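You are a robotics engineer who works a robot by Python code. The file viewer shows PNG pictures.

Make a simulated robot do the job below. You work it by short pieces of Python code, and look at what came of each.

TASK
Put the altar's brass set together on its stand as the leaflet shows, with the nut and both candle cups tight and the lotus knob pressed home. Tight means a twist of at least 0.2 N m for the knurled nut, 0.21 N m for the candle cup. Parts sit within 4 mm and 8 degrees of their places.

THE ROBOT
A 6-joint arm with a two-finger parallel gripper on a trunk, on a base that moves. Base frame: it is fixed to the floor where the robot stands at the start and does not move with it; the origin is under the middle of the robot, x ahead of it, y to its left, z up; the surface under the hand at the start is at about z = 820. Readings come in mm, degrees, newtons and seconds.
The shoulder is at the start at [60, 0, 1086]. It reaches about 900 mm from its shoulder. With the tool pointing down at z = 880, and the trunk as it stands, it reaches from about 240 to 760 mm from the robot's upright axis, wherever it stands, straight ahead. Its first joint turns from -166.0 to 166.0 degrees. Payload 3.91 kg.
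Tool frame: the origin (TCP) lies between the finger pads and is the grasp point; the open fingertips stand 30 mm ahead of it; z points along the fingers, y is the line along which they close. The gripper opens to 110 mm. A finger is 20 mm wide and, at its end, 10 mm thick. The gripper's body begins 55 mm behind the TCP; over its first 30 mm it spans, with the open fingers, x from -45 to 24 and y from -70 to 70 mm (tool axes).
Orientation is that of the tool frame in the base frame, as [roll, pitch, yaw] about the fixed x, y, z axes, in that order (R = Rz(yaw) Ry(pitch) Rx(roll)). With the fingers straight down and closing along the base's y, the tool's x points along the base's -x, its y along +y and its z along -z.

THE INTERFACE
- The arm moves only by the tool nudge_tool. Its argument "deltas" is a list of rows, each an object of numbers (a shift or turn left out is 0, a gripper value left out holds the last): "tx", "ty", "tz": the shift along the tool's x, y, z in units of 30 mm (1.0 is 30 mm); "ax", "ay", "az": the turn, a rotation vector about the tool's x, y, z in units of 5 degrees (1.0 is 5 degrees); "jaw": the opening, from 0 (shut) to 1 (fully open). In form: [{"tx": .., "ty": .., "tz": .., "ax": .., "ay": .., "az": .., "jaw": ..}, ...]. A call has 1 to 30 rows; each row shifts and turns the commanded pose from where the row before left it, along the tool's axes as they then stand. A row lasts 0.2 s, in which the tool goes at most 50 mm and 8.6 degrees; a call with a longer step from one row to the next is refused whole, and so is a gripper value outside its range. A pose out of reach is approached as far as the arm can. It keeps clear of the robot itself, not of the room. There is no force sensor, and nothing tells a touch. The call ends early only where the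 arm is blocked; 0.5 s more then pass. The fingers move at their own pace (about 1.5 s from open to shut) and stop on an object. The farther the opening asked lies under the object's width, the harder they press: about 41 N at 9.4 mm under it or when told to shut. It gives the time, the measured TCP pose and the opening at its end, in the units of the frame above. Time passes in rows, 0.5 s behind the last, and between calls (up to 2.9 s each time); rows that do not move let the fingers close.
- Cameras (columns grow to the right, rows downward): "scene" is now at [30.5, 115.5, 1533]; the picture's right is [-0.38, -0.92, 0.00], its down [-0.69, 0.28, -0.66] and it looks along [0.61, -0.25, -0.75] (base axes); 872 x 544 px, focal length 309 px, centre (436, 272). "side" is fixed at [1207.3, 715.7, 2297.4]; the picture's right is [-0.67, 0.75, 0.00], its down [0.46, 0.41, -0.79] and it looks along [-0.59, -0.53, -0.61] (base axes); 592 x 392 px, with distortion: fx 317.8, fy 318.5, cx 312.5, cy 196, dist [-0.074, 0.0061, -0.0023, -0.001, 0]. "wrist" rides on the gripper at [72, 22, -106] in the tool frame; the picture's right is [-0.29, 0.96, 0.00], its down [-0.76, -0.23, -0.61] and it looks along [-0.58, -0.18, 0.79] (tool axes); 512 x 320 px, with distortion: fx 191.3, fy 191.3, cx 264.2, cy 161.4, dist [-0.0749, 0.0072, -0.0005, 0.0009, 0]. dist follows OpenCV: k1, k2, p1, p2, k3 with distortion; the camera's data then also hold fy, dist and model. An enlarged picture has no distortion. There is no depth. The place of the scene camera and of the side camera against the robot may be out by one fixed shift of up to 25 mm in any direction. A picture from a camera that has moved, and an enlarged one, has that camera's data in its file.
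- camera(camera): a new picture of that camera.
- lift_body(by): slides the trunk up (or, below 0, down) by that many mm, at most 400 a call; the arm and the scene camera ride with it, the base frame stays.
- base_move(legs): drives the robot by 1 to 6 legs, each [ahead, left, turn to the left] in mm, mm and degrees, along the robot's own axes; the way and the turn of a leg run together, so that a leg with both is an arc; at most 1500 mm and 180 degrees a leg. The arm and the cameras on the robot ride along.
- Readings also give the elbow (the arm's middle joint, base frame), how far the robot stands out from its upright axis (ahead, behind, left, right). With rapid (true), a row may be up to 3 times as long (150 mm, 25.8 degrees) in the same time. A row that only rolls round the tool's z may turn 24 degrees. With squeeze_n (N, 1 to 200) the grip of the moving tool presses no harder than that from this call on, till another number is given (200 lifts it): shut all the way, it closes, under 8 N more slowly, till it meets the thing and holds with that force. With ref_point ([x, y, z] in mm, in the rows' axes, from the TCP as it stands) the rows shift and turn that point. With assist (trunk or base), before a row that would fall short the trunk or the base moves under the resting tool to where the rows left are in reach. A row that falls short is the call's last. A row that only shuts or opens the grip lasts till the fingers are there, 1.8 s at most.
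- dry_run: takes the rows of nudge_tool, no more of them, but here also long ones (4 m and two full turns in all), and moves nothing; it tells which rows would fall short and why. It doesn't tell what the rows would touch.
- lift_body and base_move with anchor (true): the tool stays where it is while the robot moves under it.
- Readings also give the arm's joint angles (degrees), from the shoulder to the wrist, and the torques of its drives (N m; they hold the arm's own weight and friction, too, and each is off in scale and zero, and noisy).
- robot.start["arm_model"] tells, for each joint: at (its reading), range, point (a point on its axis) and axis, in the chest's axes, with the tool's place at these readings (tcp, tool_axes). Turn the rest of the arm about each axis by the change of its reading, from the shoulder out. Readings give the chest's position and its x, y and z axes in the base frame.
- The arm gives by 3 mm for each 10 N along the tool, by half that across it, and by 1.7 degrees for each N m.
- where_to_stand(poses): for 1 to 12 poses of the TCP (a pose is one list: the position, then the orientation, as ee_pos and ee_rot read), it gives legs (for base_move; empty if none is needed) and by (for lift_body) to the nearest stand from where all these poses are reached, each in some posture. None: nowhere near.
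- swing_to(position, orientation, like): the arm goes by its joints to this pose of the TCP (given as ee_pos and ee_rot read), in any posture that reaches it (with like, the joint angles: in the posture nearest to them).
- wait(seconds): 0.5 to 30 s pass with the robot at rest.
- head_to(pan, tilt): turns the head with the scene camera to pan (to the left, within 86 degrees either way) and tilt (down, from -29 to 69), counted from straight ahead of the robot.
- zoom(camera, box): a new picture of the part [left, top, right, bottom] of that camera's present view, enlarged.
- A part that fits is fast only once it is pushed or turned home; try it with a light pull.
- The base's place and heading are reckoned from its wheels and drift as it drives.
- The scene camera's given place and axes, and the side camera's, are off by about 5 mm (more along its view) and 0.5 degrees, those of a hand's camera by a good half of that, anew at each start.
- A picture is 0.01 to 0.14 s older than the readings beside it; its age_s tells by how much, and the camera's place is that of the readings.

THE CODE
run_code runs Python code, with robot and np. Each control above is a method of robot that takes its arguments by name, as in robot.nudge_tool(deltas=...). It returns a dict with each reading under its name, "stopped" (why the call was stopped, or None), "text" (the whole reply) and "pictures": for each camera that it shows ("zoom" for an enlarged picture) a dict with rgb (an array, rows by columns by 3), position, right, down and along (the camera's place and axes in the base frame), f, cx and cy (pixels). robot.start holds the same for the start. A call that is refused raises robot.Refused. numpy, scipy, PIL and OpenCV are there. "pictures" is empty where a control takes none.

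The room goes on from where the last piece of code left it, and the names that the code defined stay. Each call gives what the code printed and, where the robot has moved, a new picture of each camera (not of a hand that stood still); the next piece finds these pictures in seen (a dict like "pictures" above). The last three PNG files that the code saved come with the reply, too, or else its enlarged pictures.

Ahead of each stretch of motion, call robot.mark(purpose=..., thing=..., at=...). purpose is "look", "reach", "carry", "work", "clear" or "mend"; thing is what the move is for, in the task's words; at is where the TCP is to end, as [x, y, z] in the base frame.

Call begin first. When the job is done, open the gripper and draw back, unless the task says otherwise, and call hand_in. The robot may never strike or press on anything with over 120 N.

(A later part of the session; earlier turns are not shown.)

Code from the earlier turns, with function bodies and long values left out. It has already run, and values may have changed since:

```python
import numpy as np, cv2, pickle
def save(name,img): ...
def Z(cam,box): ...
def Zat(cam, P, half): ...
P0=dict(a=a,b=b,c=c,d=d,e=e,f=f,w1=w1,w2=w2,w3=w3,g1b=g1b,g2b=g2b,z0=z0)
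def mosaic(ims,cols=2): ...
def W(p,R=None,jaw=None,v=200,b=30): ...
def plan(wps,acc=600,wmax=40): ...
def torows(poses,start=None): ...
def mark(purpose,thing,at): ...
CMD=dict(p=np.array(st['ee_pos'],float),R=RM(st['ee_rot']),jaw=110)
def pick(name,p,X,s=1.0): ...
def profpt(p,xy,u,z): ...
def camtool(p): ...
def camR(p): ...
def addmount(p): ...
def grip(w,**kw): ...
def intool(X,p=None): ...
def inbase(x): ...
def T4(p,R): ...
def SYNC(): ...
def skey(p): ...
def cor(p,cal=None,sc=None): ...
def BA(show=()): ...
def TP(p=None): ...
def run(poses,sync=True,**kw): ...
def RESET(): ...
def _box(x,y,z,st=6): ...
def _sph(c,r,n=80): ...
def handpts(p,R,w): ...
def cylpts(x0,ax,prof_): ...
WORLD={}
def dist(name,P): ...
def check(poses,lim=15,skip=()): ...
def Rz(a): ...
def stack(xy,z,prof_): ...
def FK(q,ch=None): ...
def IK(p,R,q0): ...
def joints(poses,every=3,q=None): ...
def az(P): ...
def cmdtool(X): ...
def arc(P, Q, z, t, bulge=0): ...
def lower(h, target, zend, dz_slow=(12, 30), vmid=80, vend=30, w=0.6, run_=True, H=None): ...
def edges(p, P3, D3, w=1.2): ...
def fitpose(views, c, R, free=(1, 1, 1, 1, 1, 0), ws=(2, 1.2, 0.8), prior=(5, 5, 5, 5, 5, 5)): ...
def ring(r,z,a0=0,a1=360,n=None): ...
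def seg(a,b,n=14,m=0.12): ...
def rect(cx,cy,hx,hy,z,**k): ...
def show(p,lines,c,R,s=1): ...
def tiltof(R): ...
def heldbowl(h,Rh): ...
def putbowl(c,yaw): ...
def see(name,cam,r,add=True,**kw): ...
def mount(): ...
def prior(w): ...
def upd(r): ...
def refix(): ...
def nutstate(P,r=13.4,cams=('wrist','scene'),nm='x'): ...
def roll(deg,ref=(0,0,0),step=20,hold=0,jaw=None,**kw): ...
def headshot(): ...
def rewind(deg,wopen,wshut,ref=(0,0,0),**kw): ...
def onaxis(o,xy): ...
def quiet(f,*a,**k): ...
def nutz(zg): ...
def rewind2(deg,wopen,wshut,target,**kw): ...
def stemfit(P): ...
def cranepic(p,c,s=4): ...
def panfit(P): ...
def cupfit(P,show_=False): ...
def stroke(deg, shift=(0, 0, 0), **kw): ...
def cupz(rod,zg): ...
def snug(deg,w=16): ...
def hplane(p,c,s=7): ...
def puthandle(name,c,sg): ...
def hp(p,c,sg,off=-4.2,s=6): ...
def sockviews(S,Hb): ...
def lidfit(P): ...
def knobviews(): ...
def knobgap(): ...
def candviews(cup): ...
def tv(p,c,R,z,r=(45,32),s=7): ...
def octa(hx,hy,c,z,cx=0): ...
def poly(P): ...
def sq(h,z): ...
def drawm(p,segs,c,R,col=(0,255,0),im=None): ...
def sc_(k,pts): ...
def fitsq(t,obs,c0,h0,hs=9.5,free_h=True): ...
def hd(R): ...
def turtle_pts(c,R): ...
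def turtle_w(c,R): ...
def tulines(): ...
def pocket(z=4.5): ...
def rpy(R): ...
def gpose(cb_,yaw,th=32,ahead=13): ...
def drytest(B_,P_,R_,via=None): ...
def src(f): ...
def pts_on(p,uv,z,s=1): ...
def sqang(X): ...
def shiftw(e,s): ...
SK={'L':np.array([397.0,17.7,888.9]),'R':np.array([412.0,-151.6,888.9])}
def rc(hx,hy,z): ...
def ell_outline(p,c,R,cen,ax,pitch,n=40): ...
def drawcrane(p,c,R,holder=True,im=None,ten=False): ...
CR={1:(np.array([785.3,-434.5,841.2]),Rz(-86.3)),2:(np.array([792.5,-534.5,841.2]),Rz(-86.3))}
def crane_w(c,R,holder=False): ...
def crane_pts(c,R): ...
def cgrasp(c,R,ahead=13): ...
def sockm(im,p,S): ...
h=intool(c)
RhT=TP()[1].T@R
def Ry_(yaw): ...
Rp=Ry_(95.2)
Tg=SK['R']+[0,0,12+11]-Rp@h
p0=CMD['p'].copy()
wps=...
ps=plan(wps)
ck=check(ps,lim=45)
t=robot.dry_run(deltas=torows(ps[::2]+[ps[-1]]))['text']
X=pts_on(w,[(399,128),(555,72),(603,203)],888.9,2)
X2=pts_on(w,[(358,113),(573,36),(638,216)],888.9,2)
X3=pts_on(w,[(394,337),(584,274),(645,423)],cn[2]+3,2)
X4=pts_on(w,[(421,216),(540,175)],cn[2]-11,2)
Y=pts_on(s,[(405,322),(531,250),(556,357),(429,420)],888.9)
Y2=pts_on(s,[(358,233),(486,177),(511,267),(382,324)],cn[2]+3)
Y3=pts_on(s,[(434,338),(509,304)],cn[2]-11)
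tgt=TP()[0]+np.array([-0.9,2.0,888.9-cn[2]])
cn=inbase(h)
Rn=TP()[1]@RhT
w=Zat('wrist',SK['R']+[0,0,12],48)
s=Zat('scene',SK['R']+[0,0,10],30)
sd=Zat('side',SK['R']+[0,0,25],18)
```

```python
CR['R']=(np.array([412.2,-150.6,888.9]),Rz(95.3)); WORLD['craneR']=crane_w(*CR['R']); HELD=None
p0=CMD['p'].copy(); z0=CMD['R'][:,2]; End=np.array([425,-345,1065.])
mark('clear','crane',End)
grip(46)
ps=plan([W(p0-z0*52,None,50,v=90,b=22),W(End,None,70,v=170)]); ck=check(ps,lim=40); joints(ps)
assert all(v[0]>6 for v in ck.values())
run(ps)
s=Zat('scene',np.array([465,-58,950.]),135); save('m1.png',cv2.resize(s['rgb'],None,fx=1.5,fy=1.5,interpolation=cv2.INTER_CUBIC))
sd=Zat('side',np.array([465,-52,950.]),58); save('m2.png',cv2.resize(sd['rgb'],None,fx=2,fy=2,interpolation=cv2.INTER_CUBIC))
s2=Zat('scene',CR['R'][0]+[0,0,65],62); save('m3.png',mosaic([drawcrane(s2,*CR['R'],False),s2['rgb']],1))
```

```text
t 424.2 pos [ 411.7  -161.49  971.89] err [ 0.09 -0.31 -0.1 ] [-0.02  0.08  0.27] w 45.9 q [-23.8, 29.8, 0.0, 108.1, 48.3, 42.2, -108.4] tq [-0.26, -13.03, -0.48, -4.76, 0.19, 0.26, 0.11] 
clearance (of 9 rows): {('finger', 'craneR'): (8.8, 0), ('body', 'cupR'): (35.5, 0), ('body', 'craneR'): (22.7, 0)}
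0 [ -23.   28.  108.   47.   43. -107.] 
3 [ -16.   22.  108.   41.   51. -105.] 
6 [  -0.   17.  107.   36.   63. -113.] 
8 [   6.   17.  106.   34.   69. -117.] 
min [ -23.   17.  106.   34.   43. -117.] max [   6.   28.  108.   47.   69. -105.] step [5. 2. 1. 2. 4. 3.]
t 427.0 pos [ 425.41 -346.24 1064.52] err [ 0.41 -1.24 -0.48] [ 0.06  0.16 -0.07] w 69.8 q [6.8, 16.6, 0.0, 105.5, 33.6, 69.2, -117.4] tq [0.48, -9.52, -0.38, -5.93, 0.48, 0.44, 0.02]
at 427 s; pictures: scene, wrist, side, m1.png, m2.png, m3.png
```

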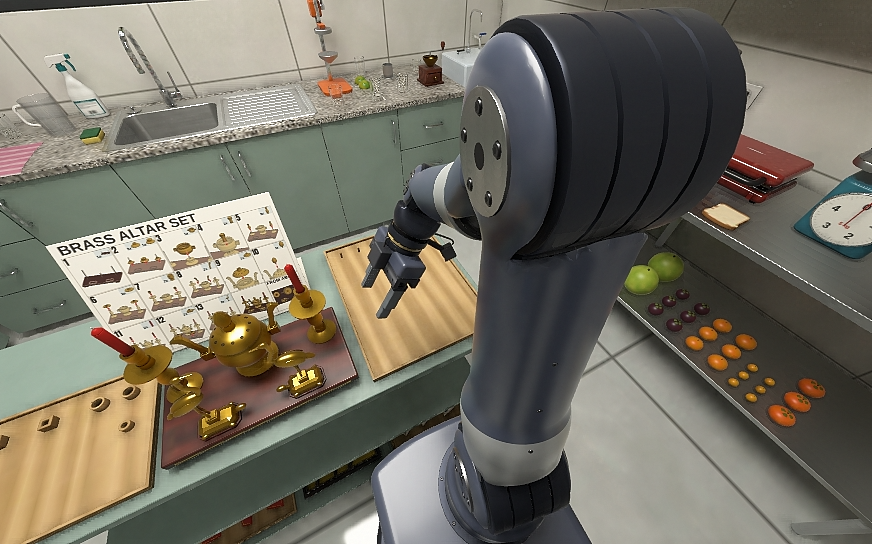

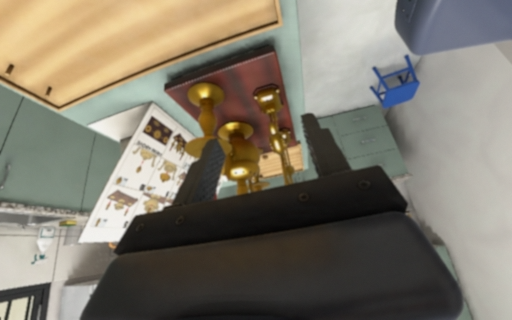

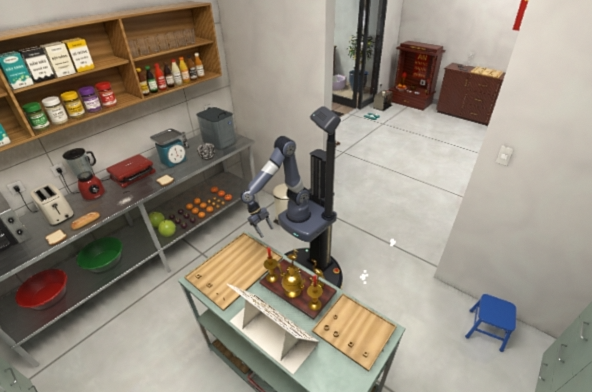

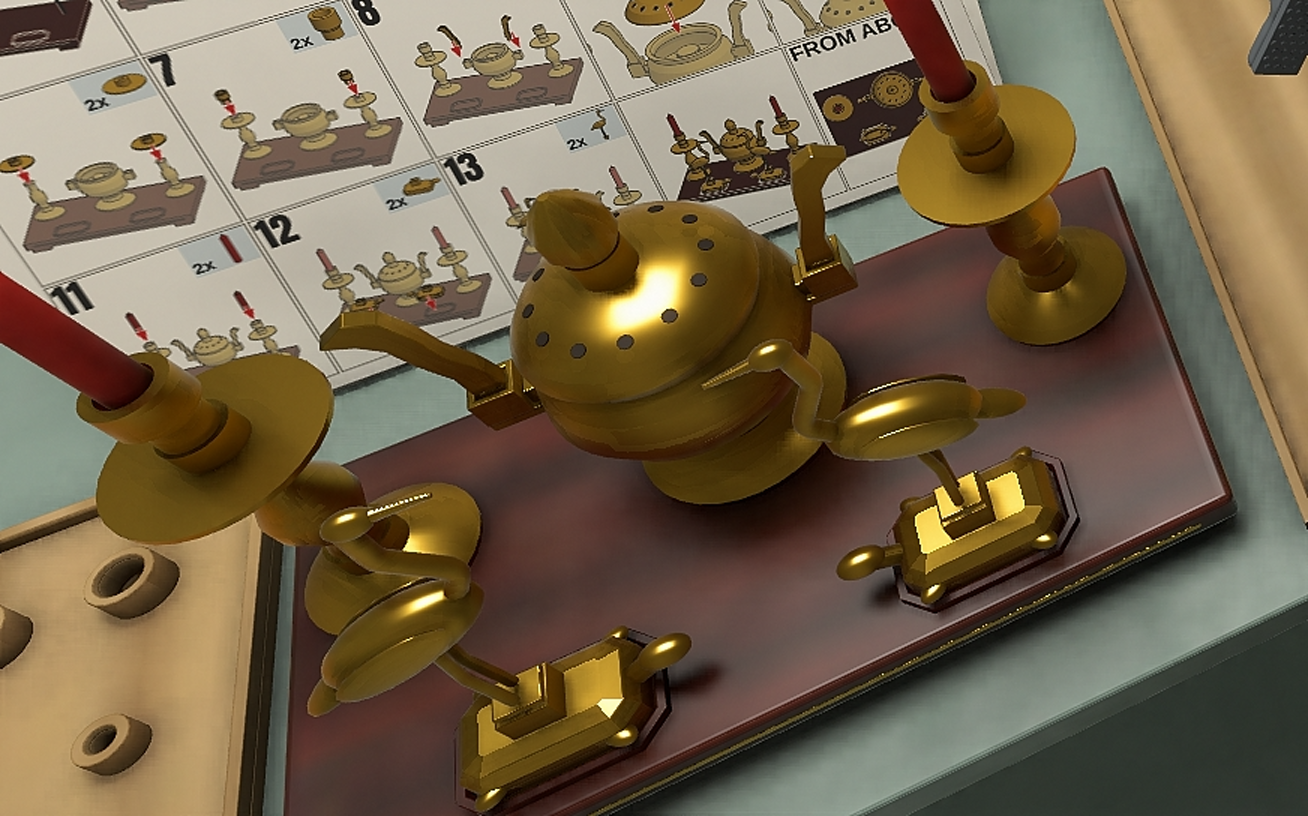

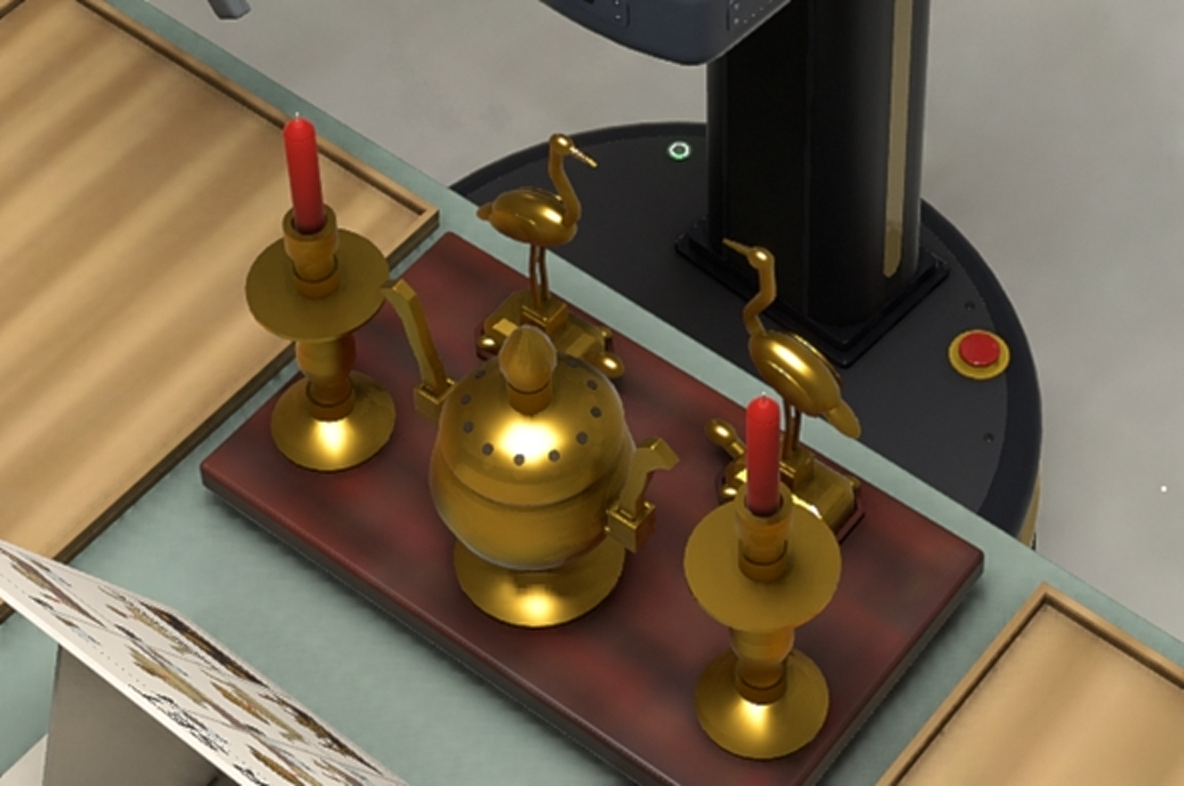

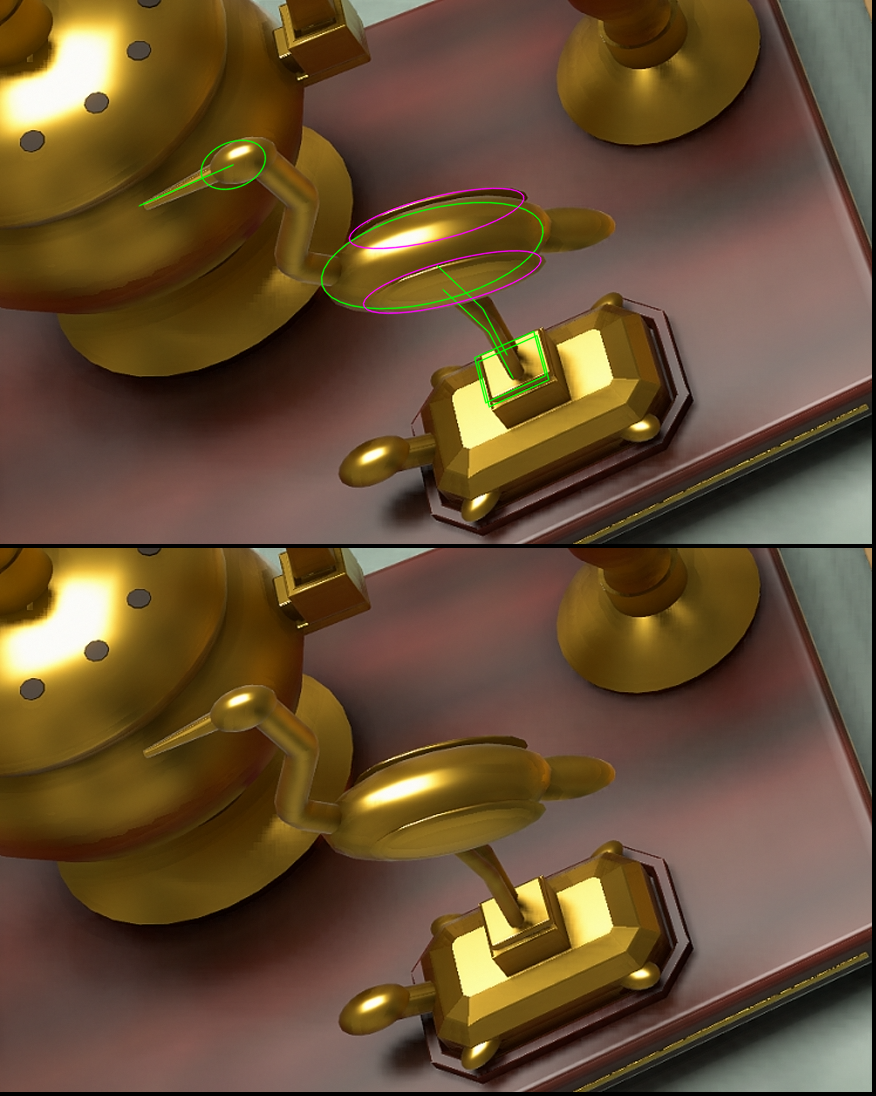

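```python
a=Z('scene',[232,276,306,322]); 
b=Z('wrist',[128,108,200,160])
save('m1.png',a['rgb']); save('m2.png',cv2.resize(np.ascontiguousarray(np.rot90(b['rgb'],2)),None,fx=2,fy=2,interpolation=cv2.INTER_CUBIC))
c_=Z('side',[170,215,420,385]); save('m3.png',cv2.resize(c_['rgb'],None,fx=1.8,fy=1.8,interpolation=cv2.INTER_CUBIC))
```

```text
at 427 s; pictures: m1.png, m2.png, m3.png
```

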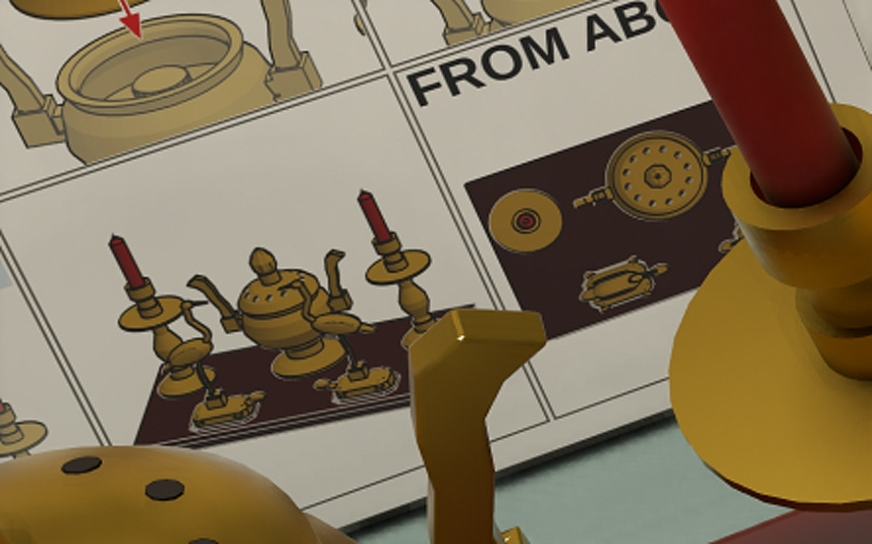

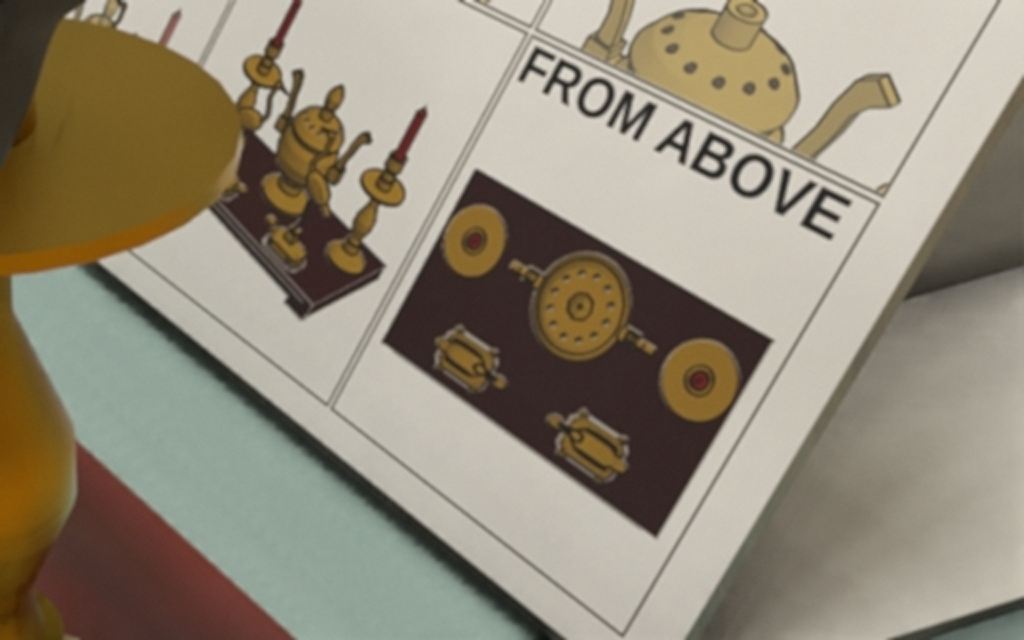

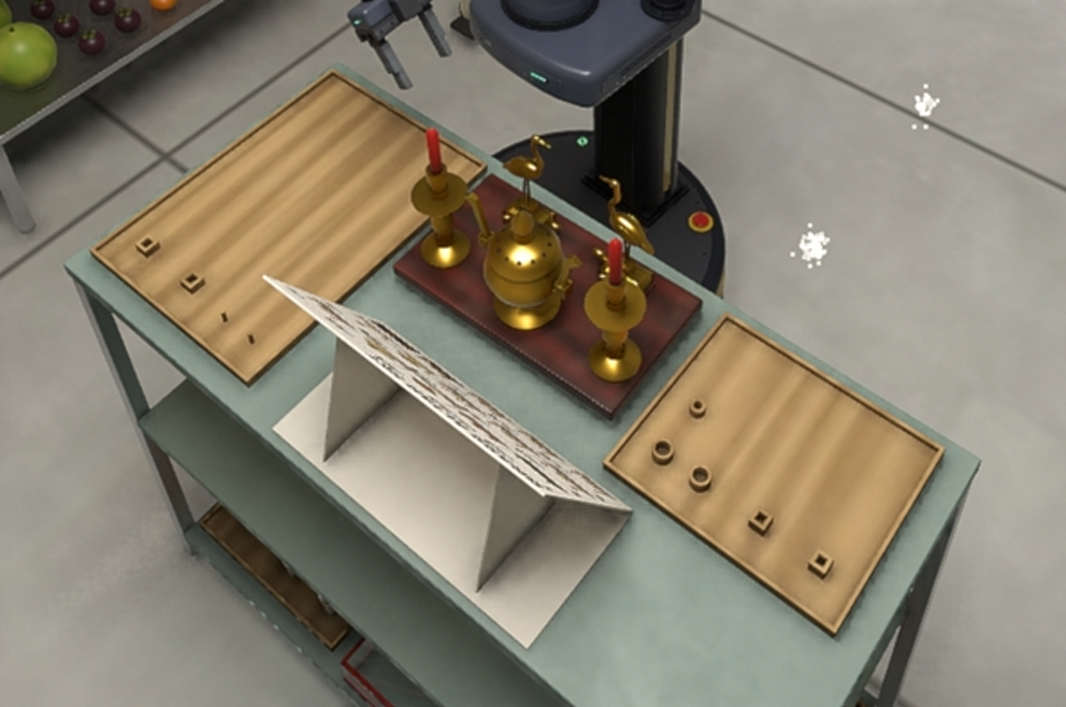

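Request:
hand_in()

```text
Handed in.
```

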